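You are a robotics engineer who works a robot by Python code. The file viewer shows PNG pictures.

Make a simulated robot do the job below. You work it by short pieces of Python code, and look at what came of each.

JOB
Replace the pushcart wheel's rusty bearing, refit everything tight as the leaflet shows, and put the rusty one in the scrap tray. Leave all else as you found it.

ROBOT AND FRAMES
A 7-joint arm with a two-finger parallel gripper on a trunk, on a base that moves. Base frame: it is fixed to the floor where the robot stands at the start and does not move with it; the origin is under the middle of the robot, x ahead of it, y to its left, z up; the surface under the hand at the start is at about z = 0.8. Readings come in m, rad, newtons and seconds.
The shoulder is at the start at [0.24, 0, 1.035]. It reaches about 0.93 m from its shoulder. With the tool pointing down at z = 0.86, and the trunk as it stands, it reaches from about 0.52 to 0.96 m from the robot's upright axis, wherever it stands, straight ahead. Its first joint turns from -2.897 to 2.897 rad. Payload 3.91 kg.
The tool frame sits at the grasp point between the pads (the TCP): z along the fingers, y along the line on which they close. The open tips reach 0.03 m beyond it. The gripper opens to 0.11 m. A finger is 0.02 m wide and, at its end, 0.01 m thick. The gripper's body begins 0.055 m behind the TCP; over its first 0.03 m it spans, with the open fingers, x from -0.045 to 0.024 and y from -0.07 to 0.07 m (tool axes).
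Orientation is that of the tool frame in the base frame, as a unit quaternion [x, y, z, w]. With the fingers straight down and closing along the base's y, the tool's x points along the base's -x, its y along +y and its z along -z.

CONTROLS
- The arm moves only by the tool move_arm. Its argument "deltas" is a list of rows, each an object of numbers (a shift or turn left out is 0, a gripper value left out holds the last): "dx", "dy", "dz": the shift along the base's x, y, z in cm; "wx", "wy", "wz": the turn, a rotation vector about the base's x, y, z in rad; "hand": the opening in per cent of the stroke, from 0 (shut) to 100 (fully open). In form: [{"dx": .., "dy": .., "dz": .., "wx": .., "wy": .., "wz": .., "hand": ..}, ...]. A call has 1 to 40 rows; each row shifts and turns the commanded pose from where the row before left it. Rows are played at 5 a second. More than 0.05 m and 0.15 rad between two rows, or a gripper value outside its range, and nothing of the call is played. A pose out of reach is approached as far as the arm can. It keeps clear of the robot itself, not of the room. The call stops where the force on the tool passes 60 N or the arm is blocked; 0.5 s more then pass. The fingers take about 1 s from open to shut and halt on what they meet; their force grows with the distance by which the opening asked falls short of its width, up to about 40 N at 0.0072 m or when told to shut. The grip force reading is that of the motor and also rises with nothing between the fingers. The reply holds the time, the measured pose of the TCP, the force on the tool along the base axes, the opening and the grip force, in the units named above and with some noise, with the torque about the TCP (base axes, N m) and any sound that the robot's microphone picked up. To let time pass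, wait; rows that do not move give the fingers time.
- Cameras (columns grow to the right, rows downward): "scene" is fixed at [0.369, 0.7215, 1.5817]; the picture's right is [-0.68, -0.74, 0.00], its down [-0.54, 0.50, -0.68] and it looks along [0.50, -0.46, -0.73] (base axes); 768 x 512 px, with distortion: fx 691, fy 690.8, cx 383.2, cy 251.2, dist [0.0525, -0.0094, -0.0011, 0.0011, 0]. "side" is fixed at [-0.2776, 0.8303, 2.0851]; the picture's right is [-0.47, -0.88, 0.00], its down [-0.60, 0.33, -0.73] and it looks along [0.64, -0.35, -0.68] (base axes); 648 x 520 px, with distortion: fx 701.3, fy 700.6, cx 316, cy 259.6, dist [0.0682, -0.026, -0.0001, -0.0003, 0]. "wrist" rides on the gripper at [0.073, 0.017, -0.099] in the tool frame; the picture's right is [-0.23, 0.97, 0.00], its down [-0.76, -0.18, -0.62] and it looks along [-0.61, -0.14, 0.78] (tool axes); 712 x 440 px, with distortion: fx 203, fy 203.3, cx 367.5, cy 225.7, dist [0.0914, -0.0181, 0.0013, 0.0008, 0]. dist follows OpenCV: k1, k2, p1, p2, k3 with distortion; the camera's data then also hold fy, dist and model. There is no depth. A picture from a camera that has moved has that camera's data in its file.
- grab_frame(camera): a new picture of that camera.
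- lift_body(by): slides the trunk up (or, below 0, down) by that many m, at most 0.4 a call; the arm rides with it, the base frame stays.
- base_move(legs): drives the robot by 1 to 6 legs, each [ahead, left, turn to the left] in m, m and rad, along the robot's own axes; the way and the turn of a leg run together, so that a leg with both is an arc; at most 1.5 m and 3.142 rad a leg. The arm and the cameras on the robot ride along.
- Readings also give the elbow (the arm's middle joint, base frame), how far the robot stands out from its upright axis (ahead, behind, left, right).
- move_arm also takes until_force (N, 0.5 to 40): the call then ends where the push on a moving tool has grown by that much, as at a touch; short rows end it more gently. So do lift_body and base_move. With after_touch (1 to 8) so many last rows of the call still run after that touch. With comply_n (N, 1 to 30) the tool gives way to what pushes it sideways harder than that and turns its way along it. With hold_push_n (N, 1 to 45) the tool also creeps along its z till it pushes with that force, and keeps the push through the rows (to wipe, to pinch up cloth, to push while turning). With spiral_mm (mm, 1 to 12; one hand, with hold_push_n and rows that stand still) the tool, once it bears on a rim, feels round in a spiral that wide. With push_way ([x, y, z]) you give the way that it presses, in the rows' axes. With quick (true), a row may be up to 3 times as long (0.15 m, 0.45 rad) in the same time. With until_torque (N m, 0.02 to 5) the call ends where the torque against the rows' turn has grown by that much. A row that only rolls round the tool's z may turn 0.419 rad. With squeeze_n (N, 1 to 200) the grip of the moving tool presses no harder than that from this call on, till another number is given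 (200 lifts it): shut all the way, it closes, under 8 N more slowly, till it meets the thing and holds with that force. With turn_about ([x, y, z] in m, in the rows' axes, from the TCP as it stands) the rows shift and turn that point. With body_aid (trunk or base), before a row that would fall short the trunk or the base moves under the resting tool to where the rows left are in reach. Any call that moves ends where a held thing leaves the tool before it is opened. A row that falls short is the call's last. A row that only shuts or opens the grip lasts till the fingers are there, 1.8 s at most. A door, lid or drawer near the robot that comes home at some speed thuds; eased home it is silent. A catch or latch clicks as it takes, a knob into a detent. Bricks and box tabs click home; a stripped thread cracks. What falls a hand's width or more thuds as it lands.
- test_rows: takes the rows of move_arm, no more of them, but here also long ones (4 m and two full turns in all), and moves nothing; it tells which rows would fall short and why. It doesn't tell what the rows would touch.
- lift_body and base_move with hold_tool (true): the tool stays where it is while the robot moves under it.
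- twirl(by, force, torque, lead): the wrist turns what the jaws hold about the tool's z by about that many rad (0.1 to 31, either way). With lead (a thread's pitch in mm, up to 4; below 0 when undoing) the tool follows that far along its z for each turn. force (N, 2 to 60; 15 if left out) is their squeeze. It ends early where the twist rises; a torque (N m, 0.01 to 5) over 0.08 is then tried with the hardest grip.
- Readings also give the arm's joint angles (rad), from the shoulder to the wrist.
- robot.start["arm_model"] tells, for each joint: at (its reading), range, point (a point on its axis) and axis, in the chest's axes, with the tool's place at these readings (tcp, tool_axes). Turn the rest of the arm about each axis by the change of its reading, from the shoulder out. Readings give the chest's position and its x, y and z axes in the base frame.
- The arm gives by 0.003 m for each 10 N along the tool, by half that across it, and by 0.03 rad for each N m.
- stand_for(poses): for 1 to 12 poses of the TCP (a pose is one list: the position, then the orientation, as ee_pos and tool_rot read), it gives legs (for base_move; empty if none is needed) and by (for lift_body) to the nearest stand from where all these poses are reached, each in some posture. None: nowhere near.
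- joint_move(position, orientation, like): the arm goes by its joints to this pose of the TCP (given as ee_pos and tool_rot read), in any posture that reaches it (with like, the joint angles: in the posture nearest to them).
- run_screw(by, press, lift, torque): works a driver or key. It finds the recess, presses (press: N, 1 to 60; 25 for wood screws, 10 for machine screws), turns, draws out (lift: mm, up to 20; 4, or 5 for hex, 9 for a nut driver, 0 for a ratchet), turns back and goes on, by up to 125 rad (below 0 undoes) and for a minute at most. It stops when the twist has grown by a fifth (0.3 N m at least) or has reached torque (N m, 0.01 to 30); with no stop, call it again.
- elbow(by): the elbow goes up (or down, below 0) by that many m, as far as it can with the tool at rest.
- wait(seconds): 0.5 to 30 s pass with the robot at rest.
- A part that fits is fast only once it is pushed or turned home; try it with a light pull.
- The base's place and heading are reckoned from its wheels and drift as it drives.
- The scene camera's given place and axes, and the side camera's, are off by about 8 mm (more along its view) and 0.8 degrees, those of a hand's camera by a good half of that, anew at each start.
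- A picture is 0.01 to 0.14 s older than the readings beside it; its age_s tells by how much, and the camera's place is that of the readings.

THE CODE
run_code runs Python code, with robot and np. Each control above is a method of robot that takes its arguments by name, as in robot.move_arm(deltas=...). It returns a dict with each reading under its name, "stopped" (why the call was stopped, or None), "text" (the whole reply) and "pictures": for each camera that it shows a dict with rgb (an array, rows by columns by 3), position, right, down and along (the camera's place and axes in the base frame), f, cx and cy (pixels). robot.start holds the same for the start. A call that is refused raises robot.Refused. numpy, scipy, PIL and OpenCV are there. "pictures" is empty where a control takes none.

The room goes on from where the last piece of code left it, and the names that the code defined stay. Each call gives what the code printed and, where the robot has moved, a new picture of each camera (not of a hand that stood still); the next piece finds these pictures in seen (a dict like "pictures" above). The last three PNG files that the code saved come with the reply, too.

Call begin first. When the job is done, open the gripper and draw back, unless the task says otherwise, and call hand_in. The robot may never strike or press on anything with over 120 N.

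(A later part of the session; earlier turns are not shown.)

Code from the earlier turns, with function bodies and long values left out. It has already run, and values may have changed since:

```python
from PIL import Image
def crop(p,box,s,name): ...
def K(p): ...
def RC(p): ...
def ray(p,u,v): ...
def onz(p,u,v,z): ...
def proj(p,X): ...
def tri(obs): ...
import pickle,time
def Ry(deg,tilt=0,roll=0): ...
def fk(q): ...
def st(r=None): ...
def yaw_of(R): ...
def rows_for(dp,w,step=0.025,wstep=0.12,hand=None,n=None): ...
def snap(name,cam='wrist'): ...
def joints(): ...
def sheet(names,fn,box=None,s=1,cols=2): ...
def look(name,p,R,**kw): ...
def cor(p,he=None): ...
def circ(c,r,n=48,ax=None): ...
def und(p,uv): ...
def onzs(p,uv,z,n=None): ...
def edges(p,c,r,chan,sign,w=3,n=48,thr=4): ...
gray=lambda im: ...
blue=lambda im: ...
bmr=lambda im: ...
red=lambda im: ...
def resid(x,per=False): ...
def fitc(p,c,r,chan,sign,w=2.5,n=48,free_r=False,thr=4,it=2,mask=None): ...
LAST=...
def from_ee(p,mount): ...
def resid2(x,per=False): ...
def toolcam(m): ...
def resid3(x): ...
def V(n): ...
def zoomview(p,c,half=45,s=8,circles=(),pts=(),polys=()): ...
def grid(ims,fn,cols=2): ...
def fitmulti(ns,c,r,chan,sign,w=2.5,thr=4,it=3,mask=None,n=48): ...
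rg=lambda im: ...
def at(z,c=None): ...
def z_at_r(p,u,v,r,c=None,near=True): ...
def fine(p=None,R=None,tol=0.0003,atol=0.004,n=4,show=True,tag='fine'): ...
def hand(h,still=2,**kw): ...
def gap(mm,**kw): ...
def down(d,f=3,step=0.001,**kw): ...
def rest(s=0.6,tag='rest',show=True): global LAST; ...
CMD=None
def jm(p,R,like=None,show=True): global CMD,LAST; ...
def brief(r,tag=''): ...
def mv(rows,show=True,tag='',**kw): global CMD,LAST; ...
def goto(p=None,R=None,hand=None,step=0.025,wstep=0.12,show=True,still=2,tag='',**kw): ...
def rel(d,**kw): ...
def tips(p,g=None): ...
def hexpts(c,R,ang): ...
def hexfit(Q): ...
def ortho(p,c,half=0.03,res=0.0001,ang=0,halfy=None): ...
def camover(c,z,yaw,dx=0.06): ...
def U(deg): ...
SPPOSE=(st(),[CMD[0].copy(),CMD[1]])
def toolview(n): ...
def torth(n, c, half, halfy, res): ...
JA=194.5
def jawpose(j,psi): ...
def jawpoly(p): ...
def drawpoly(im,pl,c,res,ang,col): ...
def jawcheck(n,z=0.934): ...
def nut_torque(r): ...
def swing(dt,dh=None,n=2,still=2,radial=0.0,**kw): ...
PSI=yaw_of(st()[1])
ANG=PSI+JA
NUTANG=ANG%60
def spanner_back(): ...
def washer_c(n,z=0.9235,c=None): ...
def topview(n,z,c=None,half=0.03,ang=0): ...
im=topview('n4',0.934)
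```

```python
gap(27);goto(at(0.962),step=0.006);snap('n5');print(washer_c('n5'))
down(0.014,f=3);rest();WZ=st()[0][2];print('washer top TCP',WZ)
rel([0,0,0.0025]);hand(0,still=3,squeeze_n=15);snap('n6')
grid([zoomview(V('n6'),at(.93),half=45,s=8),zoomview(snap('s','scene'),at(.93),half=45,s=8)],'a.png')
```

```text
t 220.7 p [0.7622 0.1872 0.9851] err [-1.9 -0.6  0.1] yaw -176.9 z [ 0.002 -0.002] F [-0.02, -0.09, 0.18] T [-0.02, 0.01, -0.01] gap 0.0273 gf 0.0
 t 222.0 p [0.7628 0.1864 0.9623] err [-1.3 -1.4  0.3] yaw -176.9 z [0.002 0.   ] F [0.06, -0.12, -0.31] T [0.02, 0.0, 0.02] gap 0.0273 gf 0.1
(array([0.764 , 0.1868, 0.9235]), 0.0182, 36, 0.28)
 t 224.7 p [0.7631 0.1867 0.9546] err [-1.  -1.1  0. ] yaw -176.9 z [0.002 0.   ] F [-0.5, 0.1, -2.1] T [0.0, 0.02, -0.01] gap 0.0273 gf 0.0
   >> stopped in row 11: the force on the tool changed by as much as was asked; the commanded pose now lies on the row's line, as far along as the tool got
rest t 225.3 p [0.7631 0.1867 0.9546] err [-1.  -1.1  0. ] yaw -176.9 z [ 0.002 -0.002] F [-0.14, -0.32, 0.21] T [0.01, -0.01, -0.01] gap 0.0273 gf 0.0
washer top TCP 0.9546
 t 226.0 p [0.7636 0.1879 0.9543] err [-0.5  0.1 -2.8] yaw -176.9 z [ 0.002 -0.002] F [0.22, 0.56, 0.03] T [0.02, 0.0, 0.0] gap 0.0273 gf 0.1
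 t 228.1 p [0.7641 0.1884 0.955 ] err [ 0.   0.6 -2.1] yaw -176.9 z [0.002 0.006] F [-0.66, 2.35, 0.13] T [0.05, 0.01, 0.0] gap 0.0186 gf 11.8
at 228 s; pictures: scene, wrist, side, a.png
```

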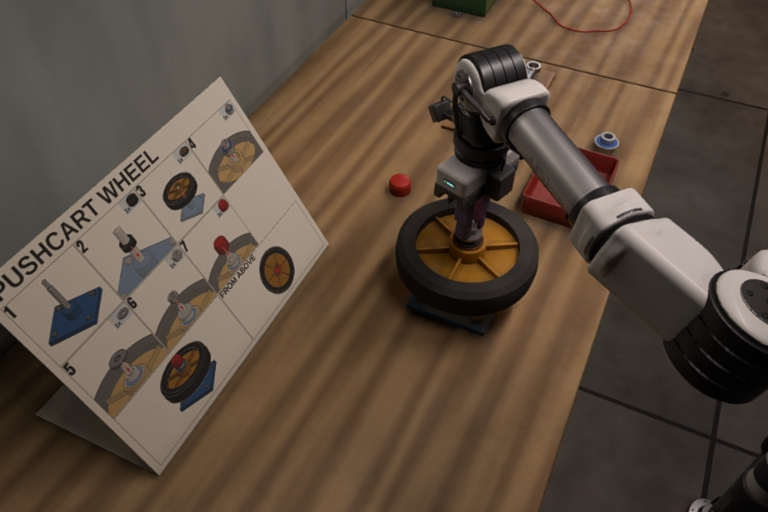

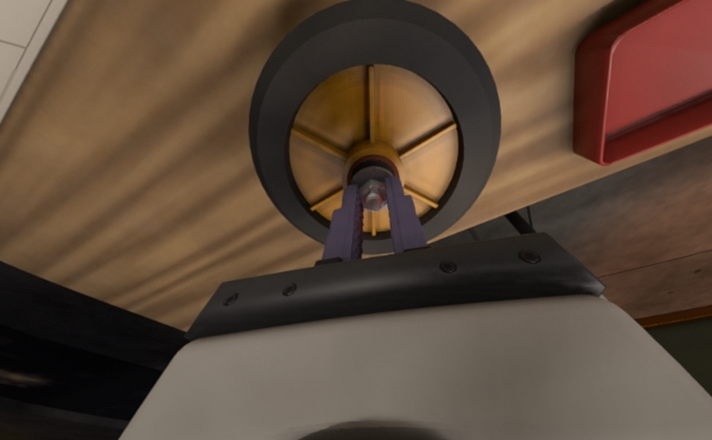

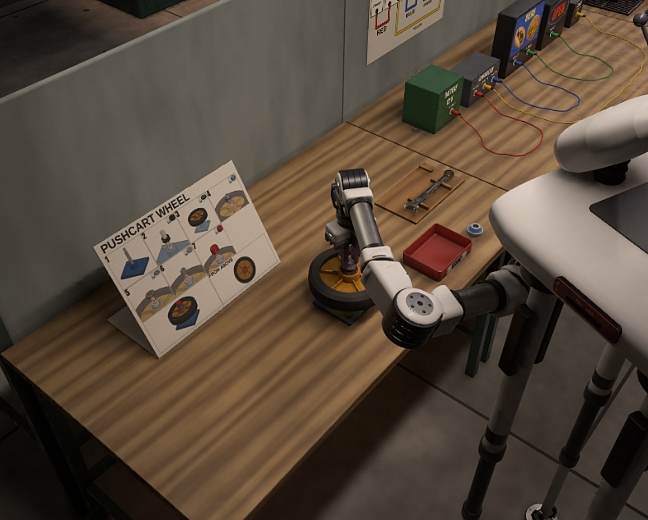

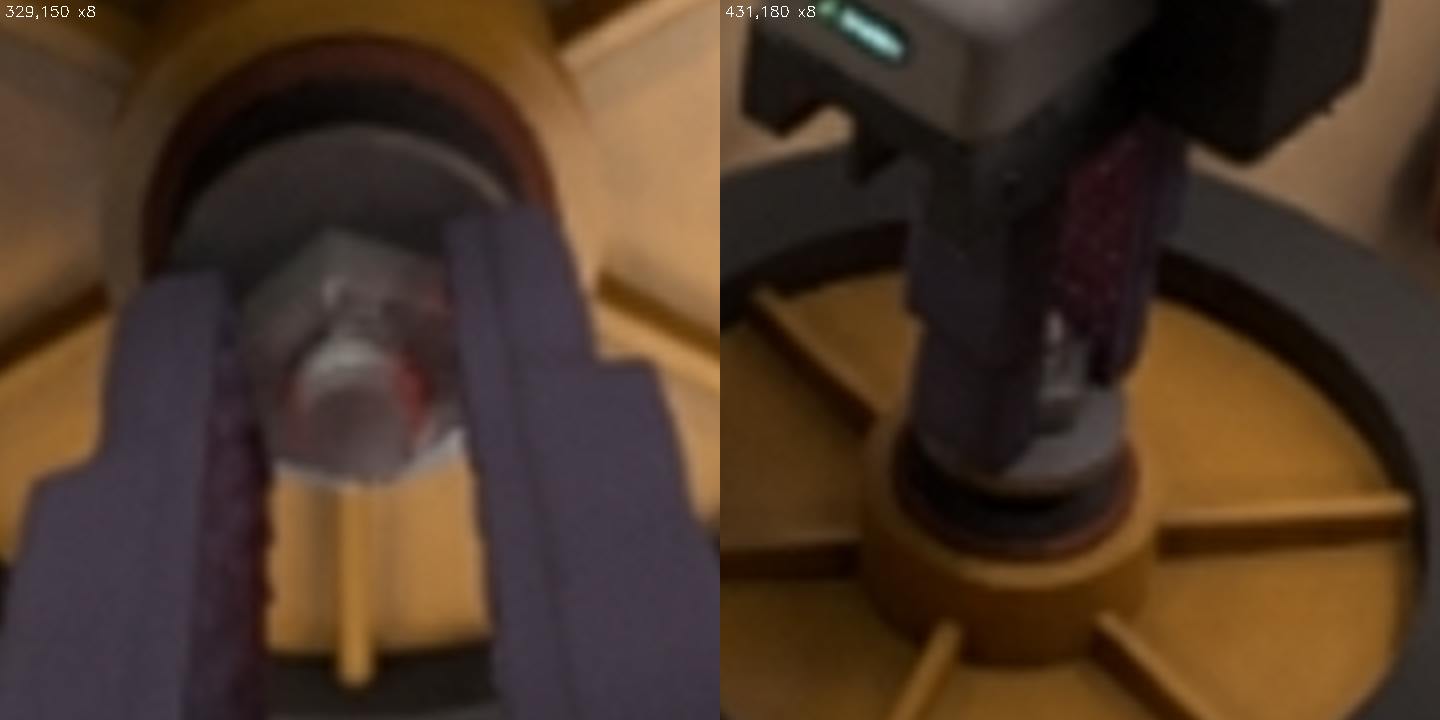

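```python
gap(27);rel([0,0.0004,0.0012])
def tw(**kw):
    global LAST,CMD
    LAST=robot.twirl(**kw);CMD=list(st());brief(LAST,'twirl');return LAST
r=tw(by=-12.5,force=15,lead=-1.75);joints()
snap('n7');snap('n7s','scene')
grid([zoomview(V('n7'),at(.93),half=45,s=8),zoomview(V('n7s'),at(.93),half=45,s=8)],'a.png')
```

```text
t 229.5 p [0.764  0.1886 0.955 ] err [-0.1  0.8 -2.1] yaw -177.1 z [-0.002  0.004] F [0.04, 0.2, -0.2] T [-0.02, 0.0, 0.0] gap 0.0268 gf 0.0
 t 230.2 p [0.7648 0.1878 0.9568] err [ 0.7 -0.4 -1.5] yaw -177.1 z [-0.002  0.004] F [0.01, -0.27, 0.14] T [0.0, 0.03, 0.01] gap 0.0268 gf 0.1
twirl t 285.8 p [0.764  0.1886 0.9599] err [0. 0. 0.] yaw 179.5 z [0.002 0.006] F [-0.1, 0.01, -0.18] T [0.01, 0.0, 0.01] gap 0.0298 gf 0.2
   >> fingers rolled: -12.497
   >> strokes: 5
[-1.707, 1.696, 1.292, 2.0, 1.344, 1.768, -0.325] [0.4206, 0.2671, 1.0877] [0.334, -0.0886, 1.033] [0.1939, -0.0907, -0.001]
at 286 s; pictures: scene, wrist, side, a.png
```

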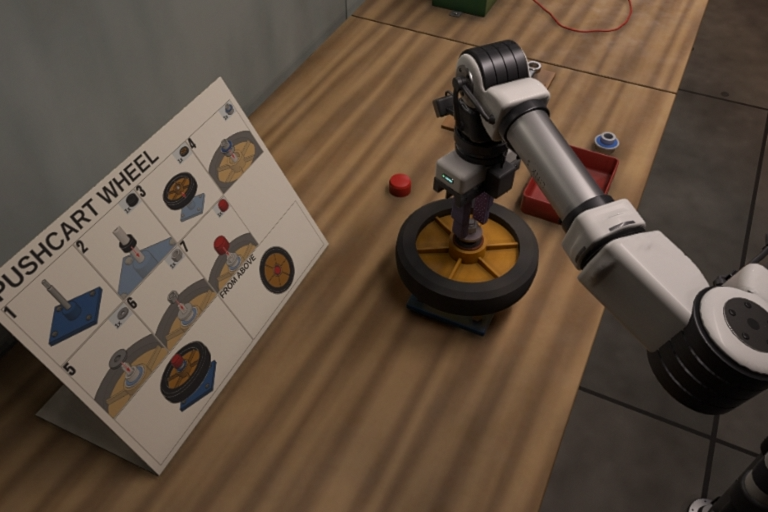

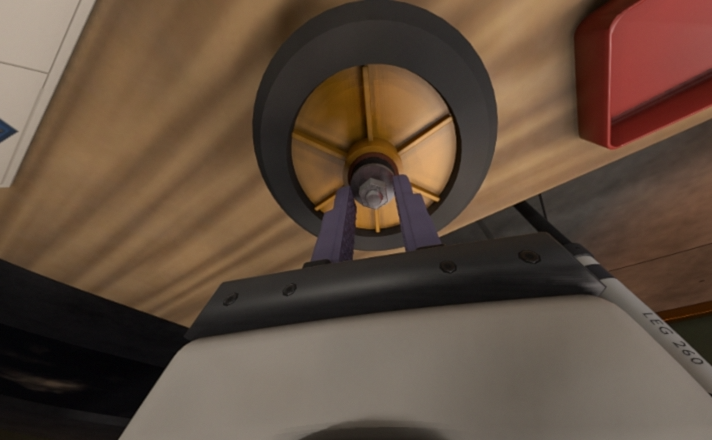

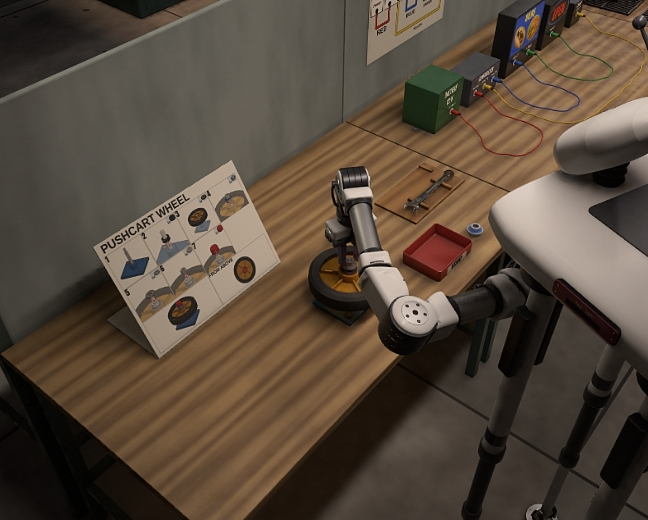

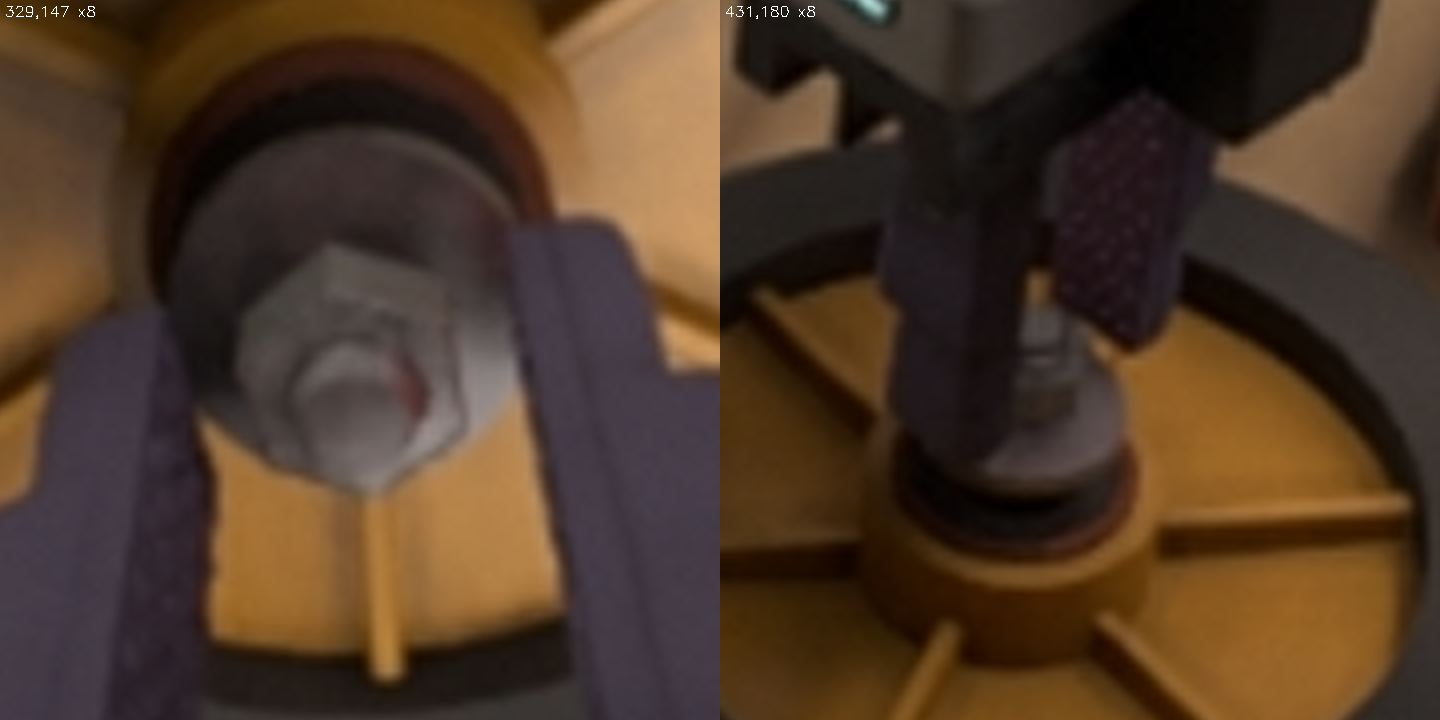

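```python
t0=time.time()
r=tw(by=-25,force=15,lead=-1.75); joints(); print(time.time()-t0)
snap('n8');snap('n8s','scene')
grid([zoomview(V('n8'),at(.935),half=45,s=8),zoomview(V('n8s'),at(.93),half=45,s=8)],'a.png')
```

```text
twirl t 354.4 p [0.764  0.1882 0.9694] err [0. 0. 0.] yaw 94.3 z [0.014 0.015] F [-0.5, -0.5, -0.8] T [0.02, 0.0, -0.01] gap 0.0186 gf 12.2
   >> fingers rolled: -14.224
   >> strokes: 6
   >> stopped: it has come off its thread and is still held
[-1.66, 1.578, 1.171, 1.993, 1.41, 1.922, 1.134] [0.4357, 0.2747, 1.043] [0.3347, -0.089, 1.026] [0.1939, -0.0907, -0.001]
47.44468593597412
at 354 s; pictures: scene, wrist, side, a.png
```

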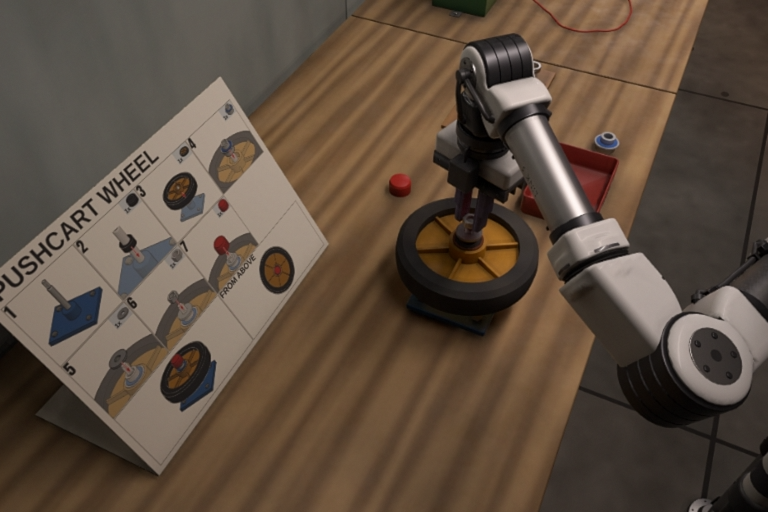

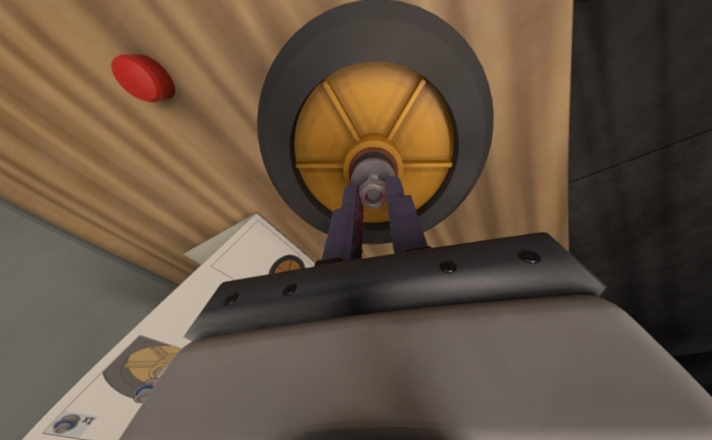

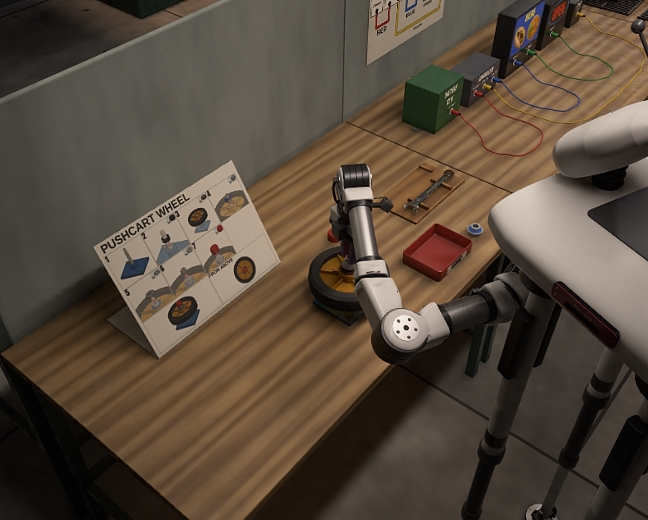

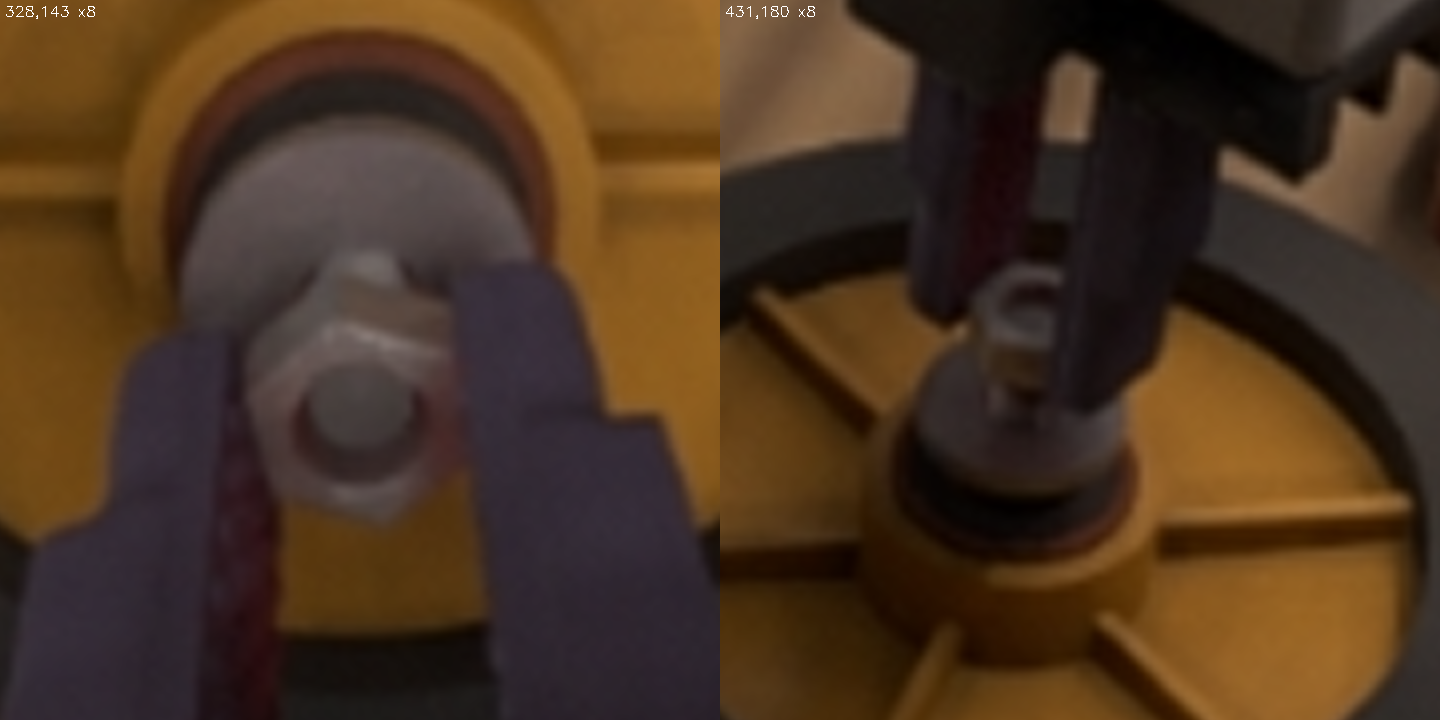

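```python
NUT_OFF=st()
rel([0,0,0.02],step=0.002,until_force=4);snap('n9');rel([0,0,0.02],step=0.01)
LAST=robot.elbow(by=0.11);brief(LAST);joints()
snap('n10');snap('n10s','scene')
grid([zoomview(V('n9'),at(.95),half=45,s=8),zoomview(V('n10s'),at(.95),half=45,s=8)],'a.png')
```

```text
t 357.9 p [0.764  0.1878 0.9886] err [ 0.  -0.4 -0.8] yaw 94.5 z [0.017 0.009] F [0.08, -0.01, -0.02] T [0.0, -0.01, -0.03] gap 0.0186 gf 11.3
 t 358.9 p [0.7627 0.1886 1.0084] err [-1.3  0.4 -1. ] yaw 94.5 z [0.018 0.008] F [-0.39, 0.22, -0.12] T [0.0, 0.0, 0.0] gap 0.0186 gf 12.1
 t 360.1 p [0.7627 0.1887 1.0088] err [-1.3  0.5 -0.6] yaw 94.5 z [0.017 0.012] F [-0.1, 0.1, -0.8] T [0.01, 0.01, -0.05] gap 0.0186 gf 11.6
   >> out of reach, approached as far as the arm can: row 1
[-1.761, 1.939, 1.326, 1.955, 1.154, 1.632, 1.239] [0.4095, 0.2448, 1.17] [0.3359, -0.0869, 1.0347] [0.1939, -0.0907, -0.001]
at 360 s; pictures: scene, wrist, side, a.png
```

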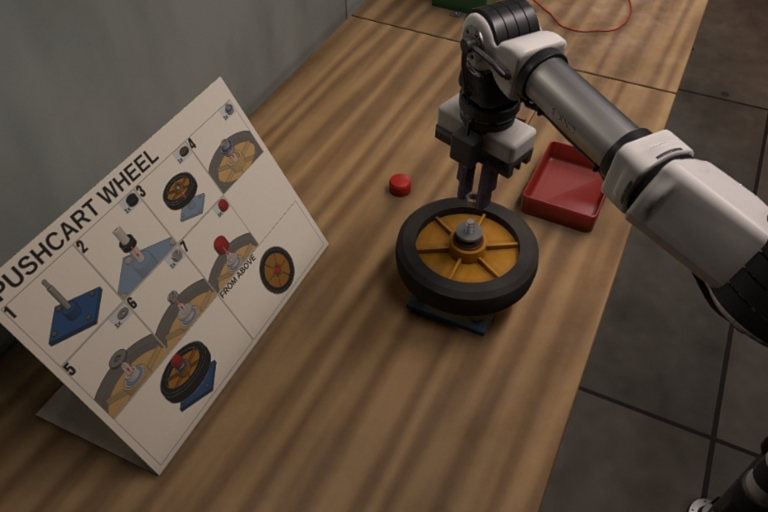

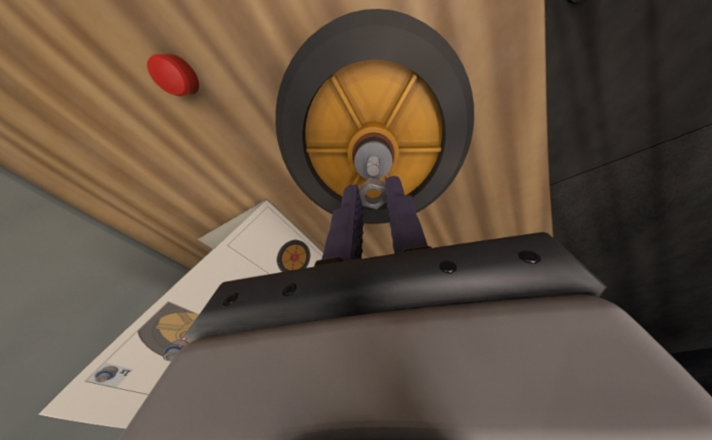

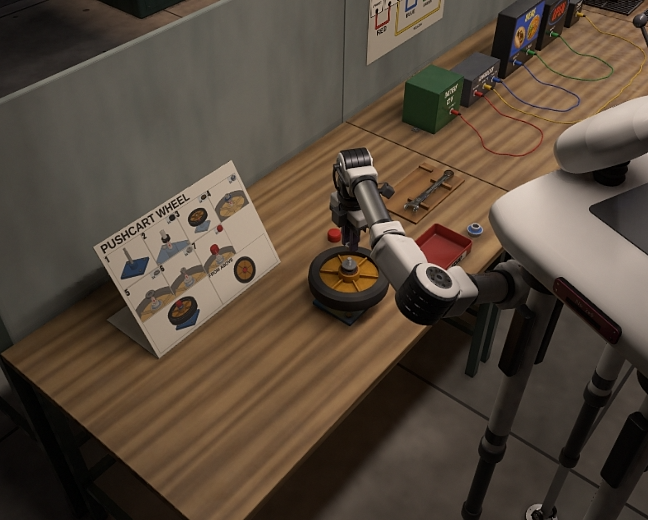

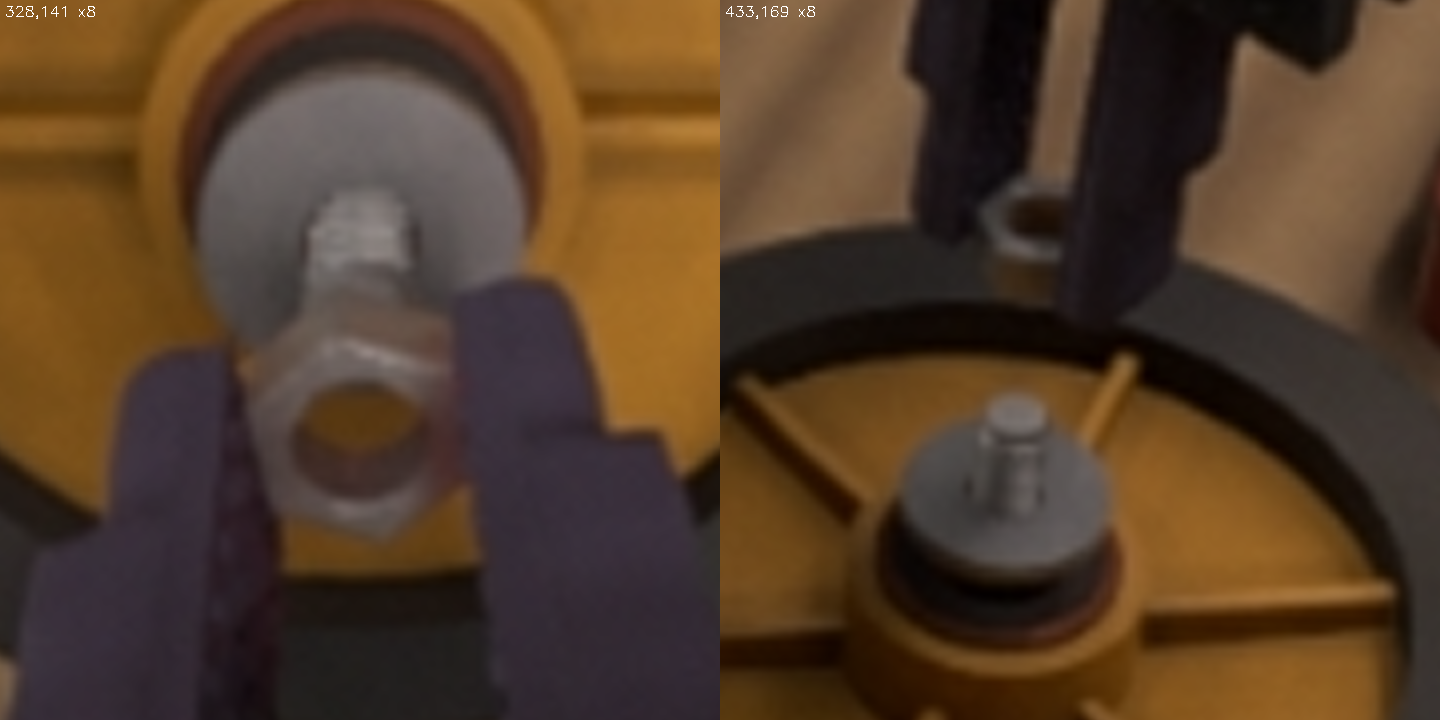

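```python
NUT=np.array([0.925,0.025])
goto(at(1.01,NUT),Ry(112));goto(at(0.87,NUT))
jm(at(0.85,NUT),Ry(112));joints()
down(0.025,f=2.5);rest();NUTZ=st()[0][2];snap('nutdown')
gap(32);goto(at(0.87,NUT),step=0.01);snap('nut_t')
goto(at(1.01,NUT));goto(at(1.01),hand=46)
jm(at(0.985),Ry(112));rest();snap('w4');print(washer_c('w4',0.924))
grid([zoomview(V('nut_t'),at(.81,NUT),half=45,s=8),zoomview(V('w4'),at(.93),half=45,s=8)],'a.png')
```

```text
t 363.1 p [0.9231 0.0267 1.0082] err [-1.9  1.7 -1.8] yaw 111.9 z [ 0.009 -0.004] F [0.38, -0.11, -0.42] T [0.02, -0.02, 0.0] gap 0.0186 gf 12.2
 t 365.0 p [0.9247 0.0257 0.8713] err [-0.3  0.7  1.3] yaw 111.9 z [0.006 0.001] F [0.06, 0.23, -0.3] T [-0.02, -0.02, 0.0] gap 0.0186 gf 12.2
jm t 365.8 p [0.9246 0.0249 0.8519] err [-0.4 -0.1  1.9] yaw 111.9 z [0.006 0.001] F [0.2, -0.4, -0.2] T [-0.02, -0.01, 0.01] gap 0.0186 gf 12.1
[-1.122, 1.768, 1.674, 1.801, 1.401, 1.424, 0.532] [0.6196, 0.2166, 1.1034] [0.3353, -0.0875, 1.0341] [0.1939, -0.0907, -0.001]
 t 370.1 p [0.9248 0.0252 0.8325] err [-0.2  0.2  0. ] yaw 111.9 z [0.006 0.001] F [0.6, 0.4, 0.2] T [0.03, 0.01, 0.02] gap 0.0186 gf 12.4
   >> stopped in row 19: the force on the tool changed by as much as was asked; the commanded pose now lies on the row's line, as far along as the tool got
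rest t 370.7 p [0.9248 0.0252 0.8325] err [-0.2  0.2  0. ] yaw 111.9 z [0.006 0.001] F [0.05, -0.3, 0.21] T [0.0, 0.01, 0.01] gap 0.0186 gf 12.1
 t 371.9 p [0.9248 0.0252 0.8325] err [-0.2  0.2  0. ] yaw 111.9 z [0.006 0.001] F [0.1, 0.23, 0.03] T [0.0, -0.03, 0.0] gap 0.0318 gf 0.0
 t 373.3 p [0.9244 0.0246 0.8709] err [-0.6 -0.4  0.9] yaw 111.9 z [0.006 0.001] F [-0.11, 0.08, -0.18] T [0.0, -0.01, -0.01] gap 0.0318 gf 0.1
 t 375.0 p [0.9244 0.025  1.0107] err [-0.6  0.   0.7] yaw 111.9 z [0.006 0.001] F [0.22, 0.27, 0.67] T [-0.02, 0.0, 0.0] gap 0.0318 gf 0.0
 t 378.1 p [0.763  0.1882 1.0091] err [-1.1  0.4 -0.9] yaw 111.9 z [0.006 0.001] F [-0.16, 0.19, 0.21] T [-0.04, 0.0, -0.01] gap 0.0503 gf 0.1
jm t 378.9 p [0.7636 0.1881 0.9852] err [-0.5  0.3  0.2] yaw 111.9 z [0.006 0.001] F [0.0, 0.0, -0.1] T [0.01, 0.0, 0.01] gap 0.0503 gf 0.0
rest t 379.5 p [0.7646 0.1881 0.9858] err [0.5 0.3 0.8] yaw 111.9 z [0.006 0.001] F [0.32, -0.03, -0.17] T [-0.01, 0.01, 0.0] gap 0.0503 gf 0.0
(array([0.7638, 0.1883, 0.924 ]), 0.0182, 47, 0.26)
at 379 s; pictures: scene, wrist, side, a.png
```

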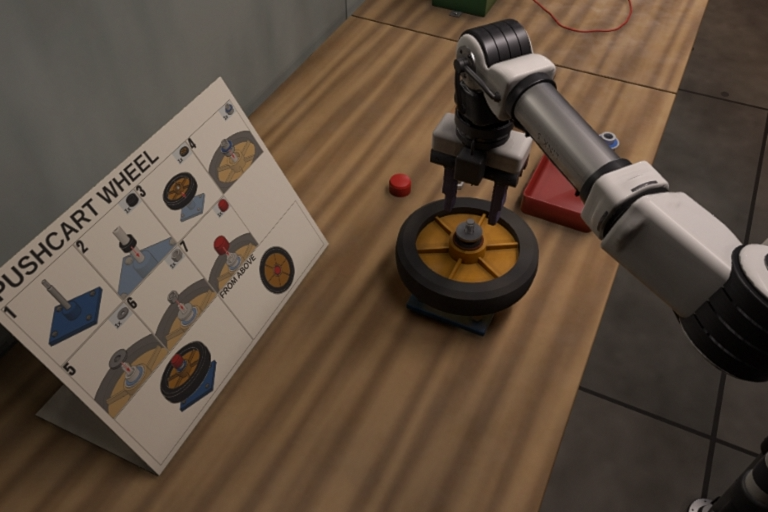

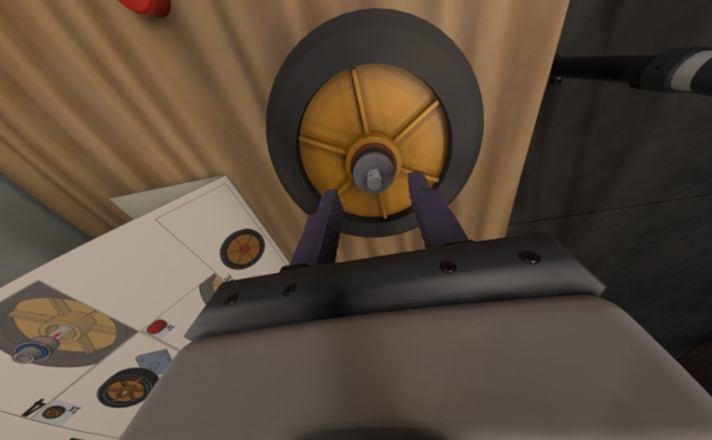

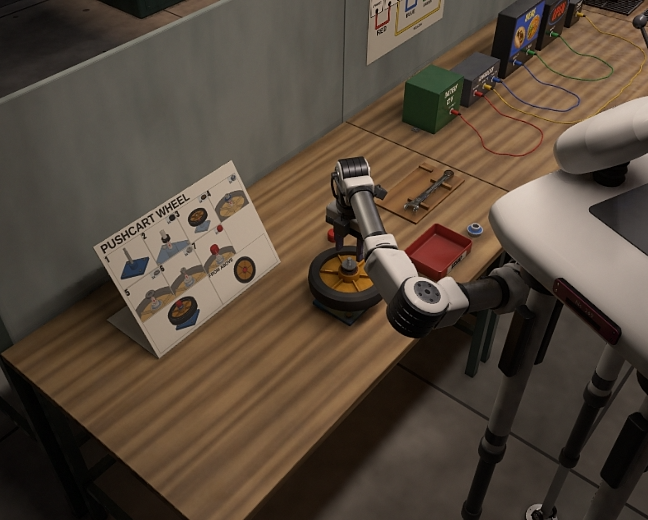

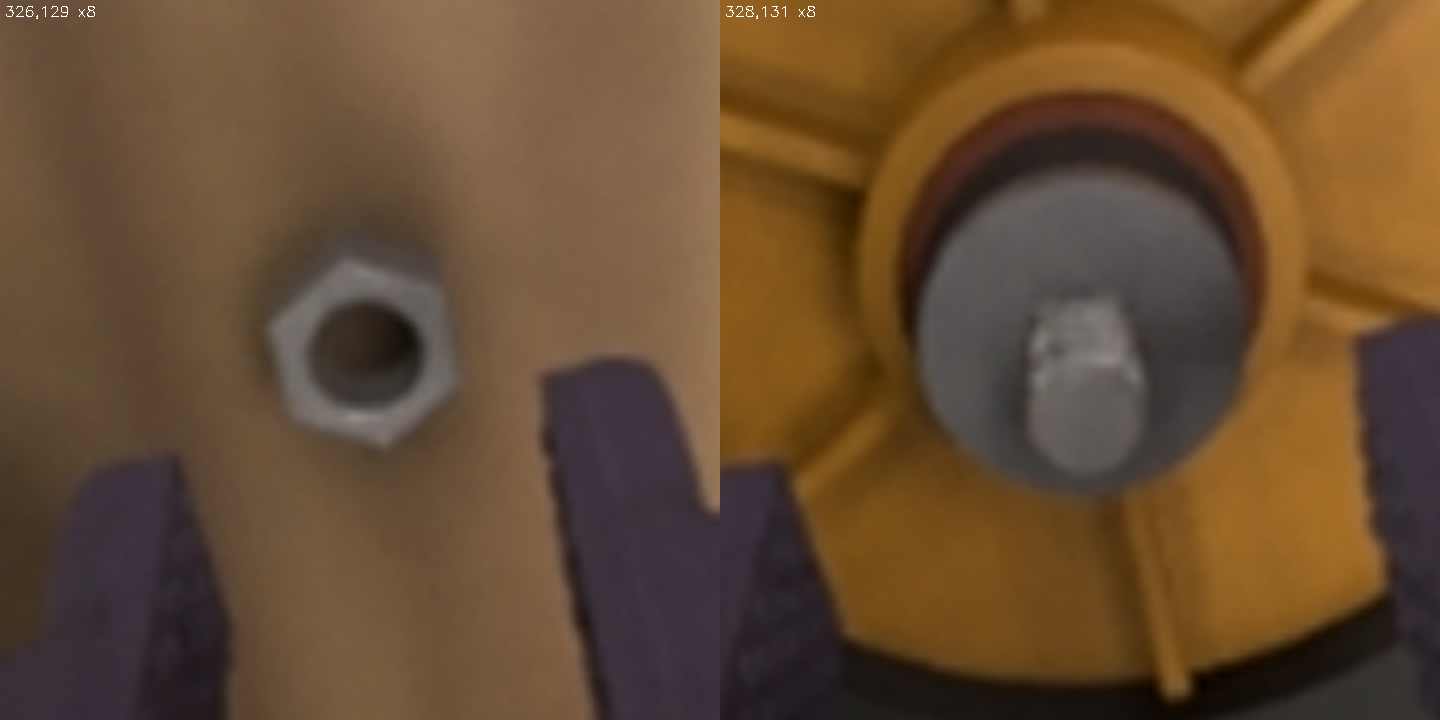

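```python
goto(at(0.9475),step=0.005,until_force=4);hand(0,still=3,squeeze_n=15);snap('w5');WGRIP=st()[0].copy()
rel([0,0,0.032],step=0.002,until_force=5);snap('w6');snap('w6s','scene')
grid([zoomview(V('w5'),at(.93),half=45,s=7),zoomview(V('w6'),at(.95),half=45,s=7),zoomview(V('w6s'),at(.94),half=45,s=7)],'a.png',3)
```

```text
t 381.6 p [0.7646 0.1896 0.9485] err [0.5 1.8 1. ] yaw 111.9 z [0.006 0.001] F [-0.4, 0.47, -0.07] T [0.03, 0.01, 0.0] gap 0.0503 gf 0.1
 t 384.1 p [0.7646 0.1896 0.9486] err [0.5 1.8 1.1] yaw 111.9 z [0.006 0.001] F [0.06, -0.21, 0.12] T [0.0, 0.03, -0.01] gap 0.0352 gf 11.7
 t 388.1 p [0.7652 0.1861 0.9794] err [ 1.1 -1.7 -0.1] yaw 111.9 z [0.003 0.001] F [-0.05, 0.16, -0.03] T [-0.03, 0.03, -0.01] gap 0.0352 gf 12.4
at 388 s; pictures: scene, wrist, side, a.png
```

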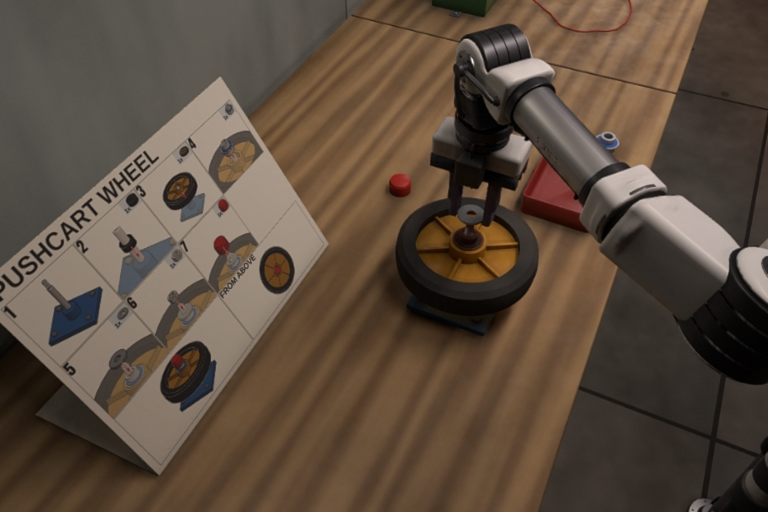

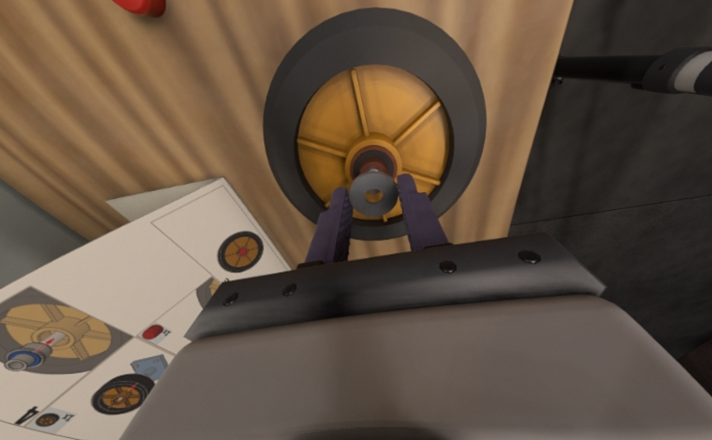

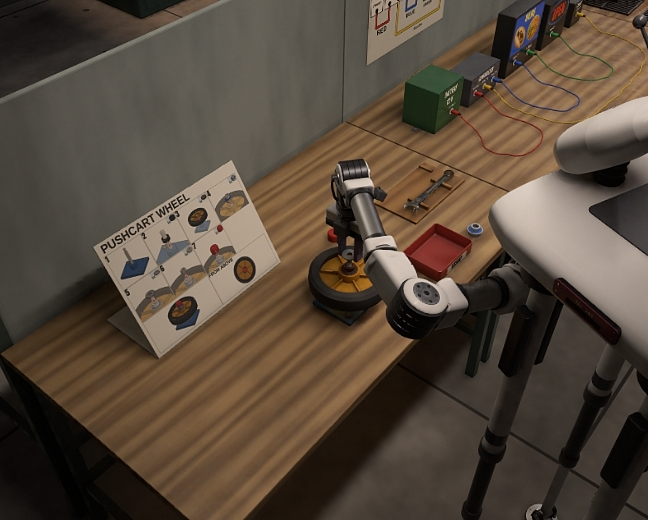

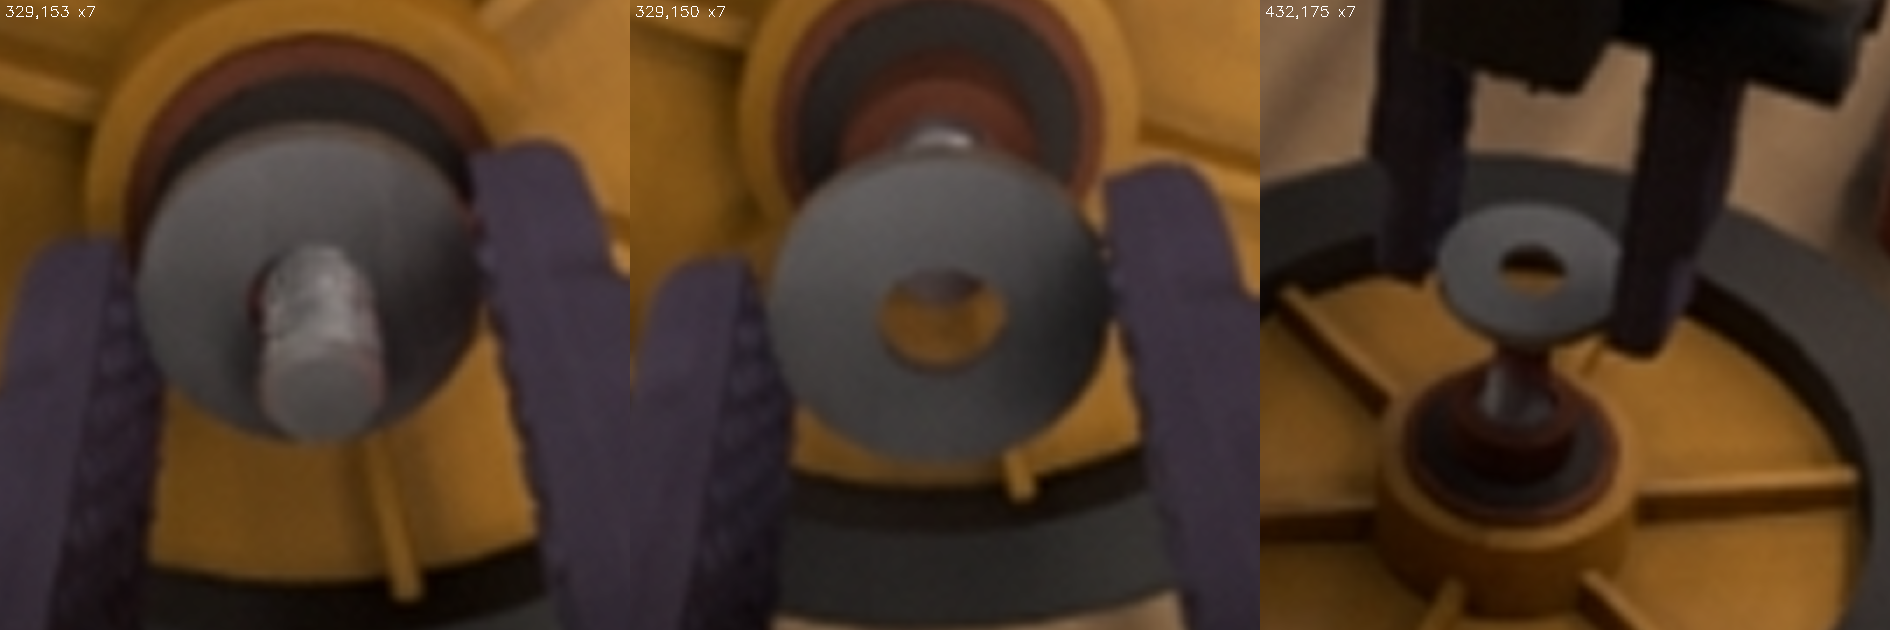

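```python
goto(at(1.01));goto(at(1.01,NUT));goto(at(0.87,NUT));jm(at(0.855,NUT),Ry(112));snap('w7')
down(0.021,f=2.5);rest();WNZ=st()[0][2];snap('w8');snap('w8s','scene')
grid([zoomview(V('w7'),at(.82,NUT),half=45,s=7),zoomview(V('w8'),at(.81,NUT),half=45,s=7),zoomview(V('w8s'),at(.81,NUT),half=45,s=7)],'a.png',3)
```

```text
t 389.1 p [0.7642 0.186  1.0113] err [ 0.1 -1.8  1.3] yaw 111.9 z [0.003 0.001] F [0.0, 0.27, -0.04] T [-0.02, 0.01, 0.02] gap 0.0352 gf 12.0
 t 391.7 p [0.9255 0.0255 1.0097] err [ 0.5  0.5 -0.3] yaw 111.9 z [0.006 0.001] F [0.33, -0.09, -0.49] T [0.01, 0.02, -0.01] gap 0.0352 gf 11.5
 t 393.3 p [0.9229 0.0251 0.8708] err [-2.1  0.1  0.8] yaw 111.9 z [0.003 0.001] F [0.08, -0.09, -0.71] T [0.0, 0.02, -0.03] gap 0.0352 gf 11.6
jm t 394.0 p [0.9246 0.0244 0.8538] err [-0.4 -0.6 -1.2] yaw 111.9 z [0.003 0.001] F [0.3, 0.6, -0.8] T [0.03, 0.0, 0.02] gap 0.0352 gf 12.4
 t 398.7 p [0.9242 0.0254 0.8377] err [-0.8  0.4  0. ] yaw 111.9 z [0.003 0.001] F [0.3, 0.0, 0.6] T [0.01, -0.02, 0.01] gap 0.0352 gf 12.0
   >> stopped in row 21: the force on the tool changed by as much as was asked; the commanded pose now lies on the row's line, as far along as the tool got
rest t 399.3 p [0.9242 0.0254 0.8377] err [-0.8  0.4  0. ] yaw 111.9 z [0.003 0.001] F [0.39, -0.21, 0.21] T [0.02, -0.01, -0.02] gap 0.0352 gf 11.9
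at 399 s; pictures: scene, wrist, side, a.png
```

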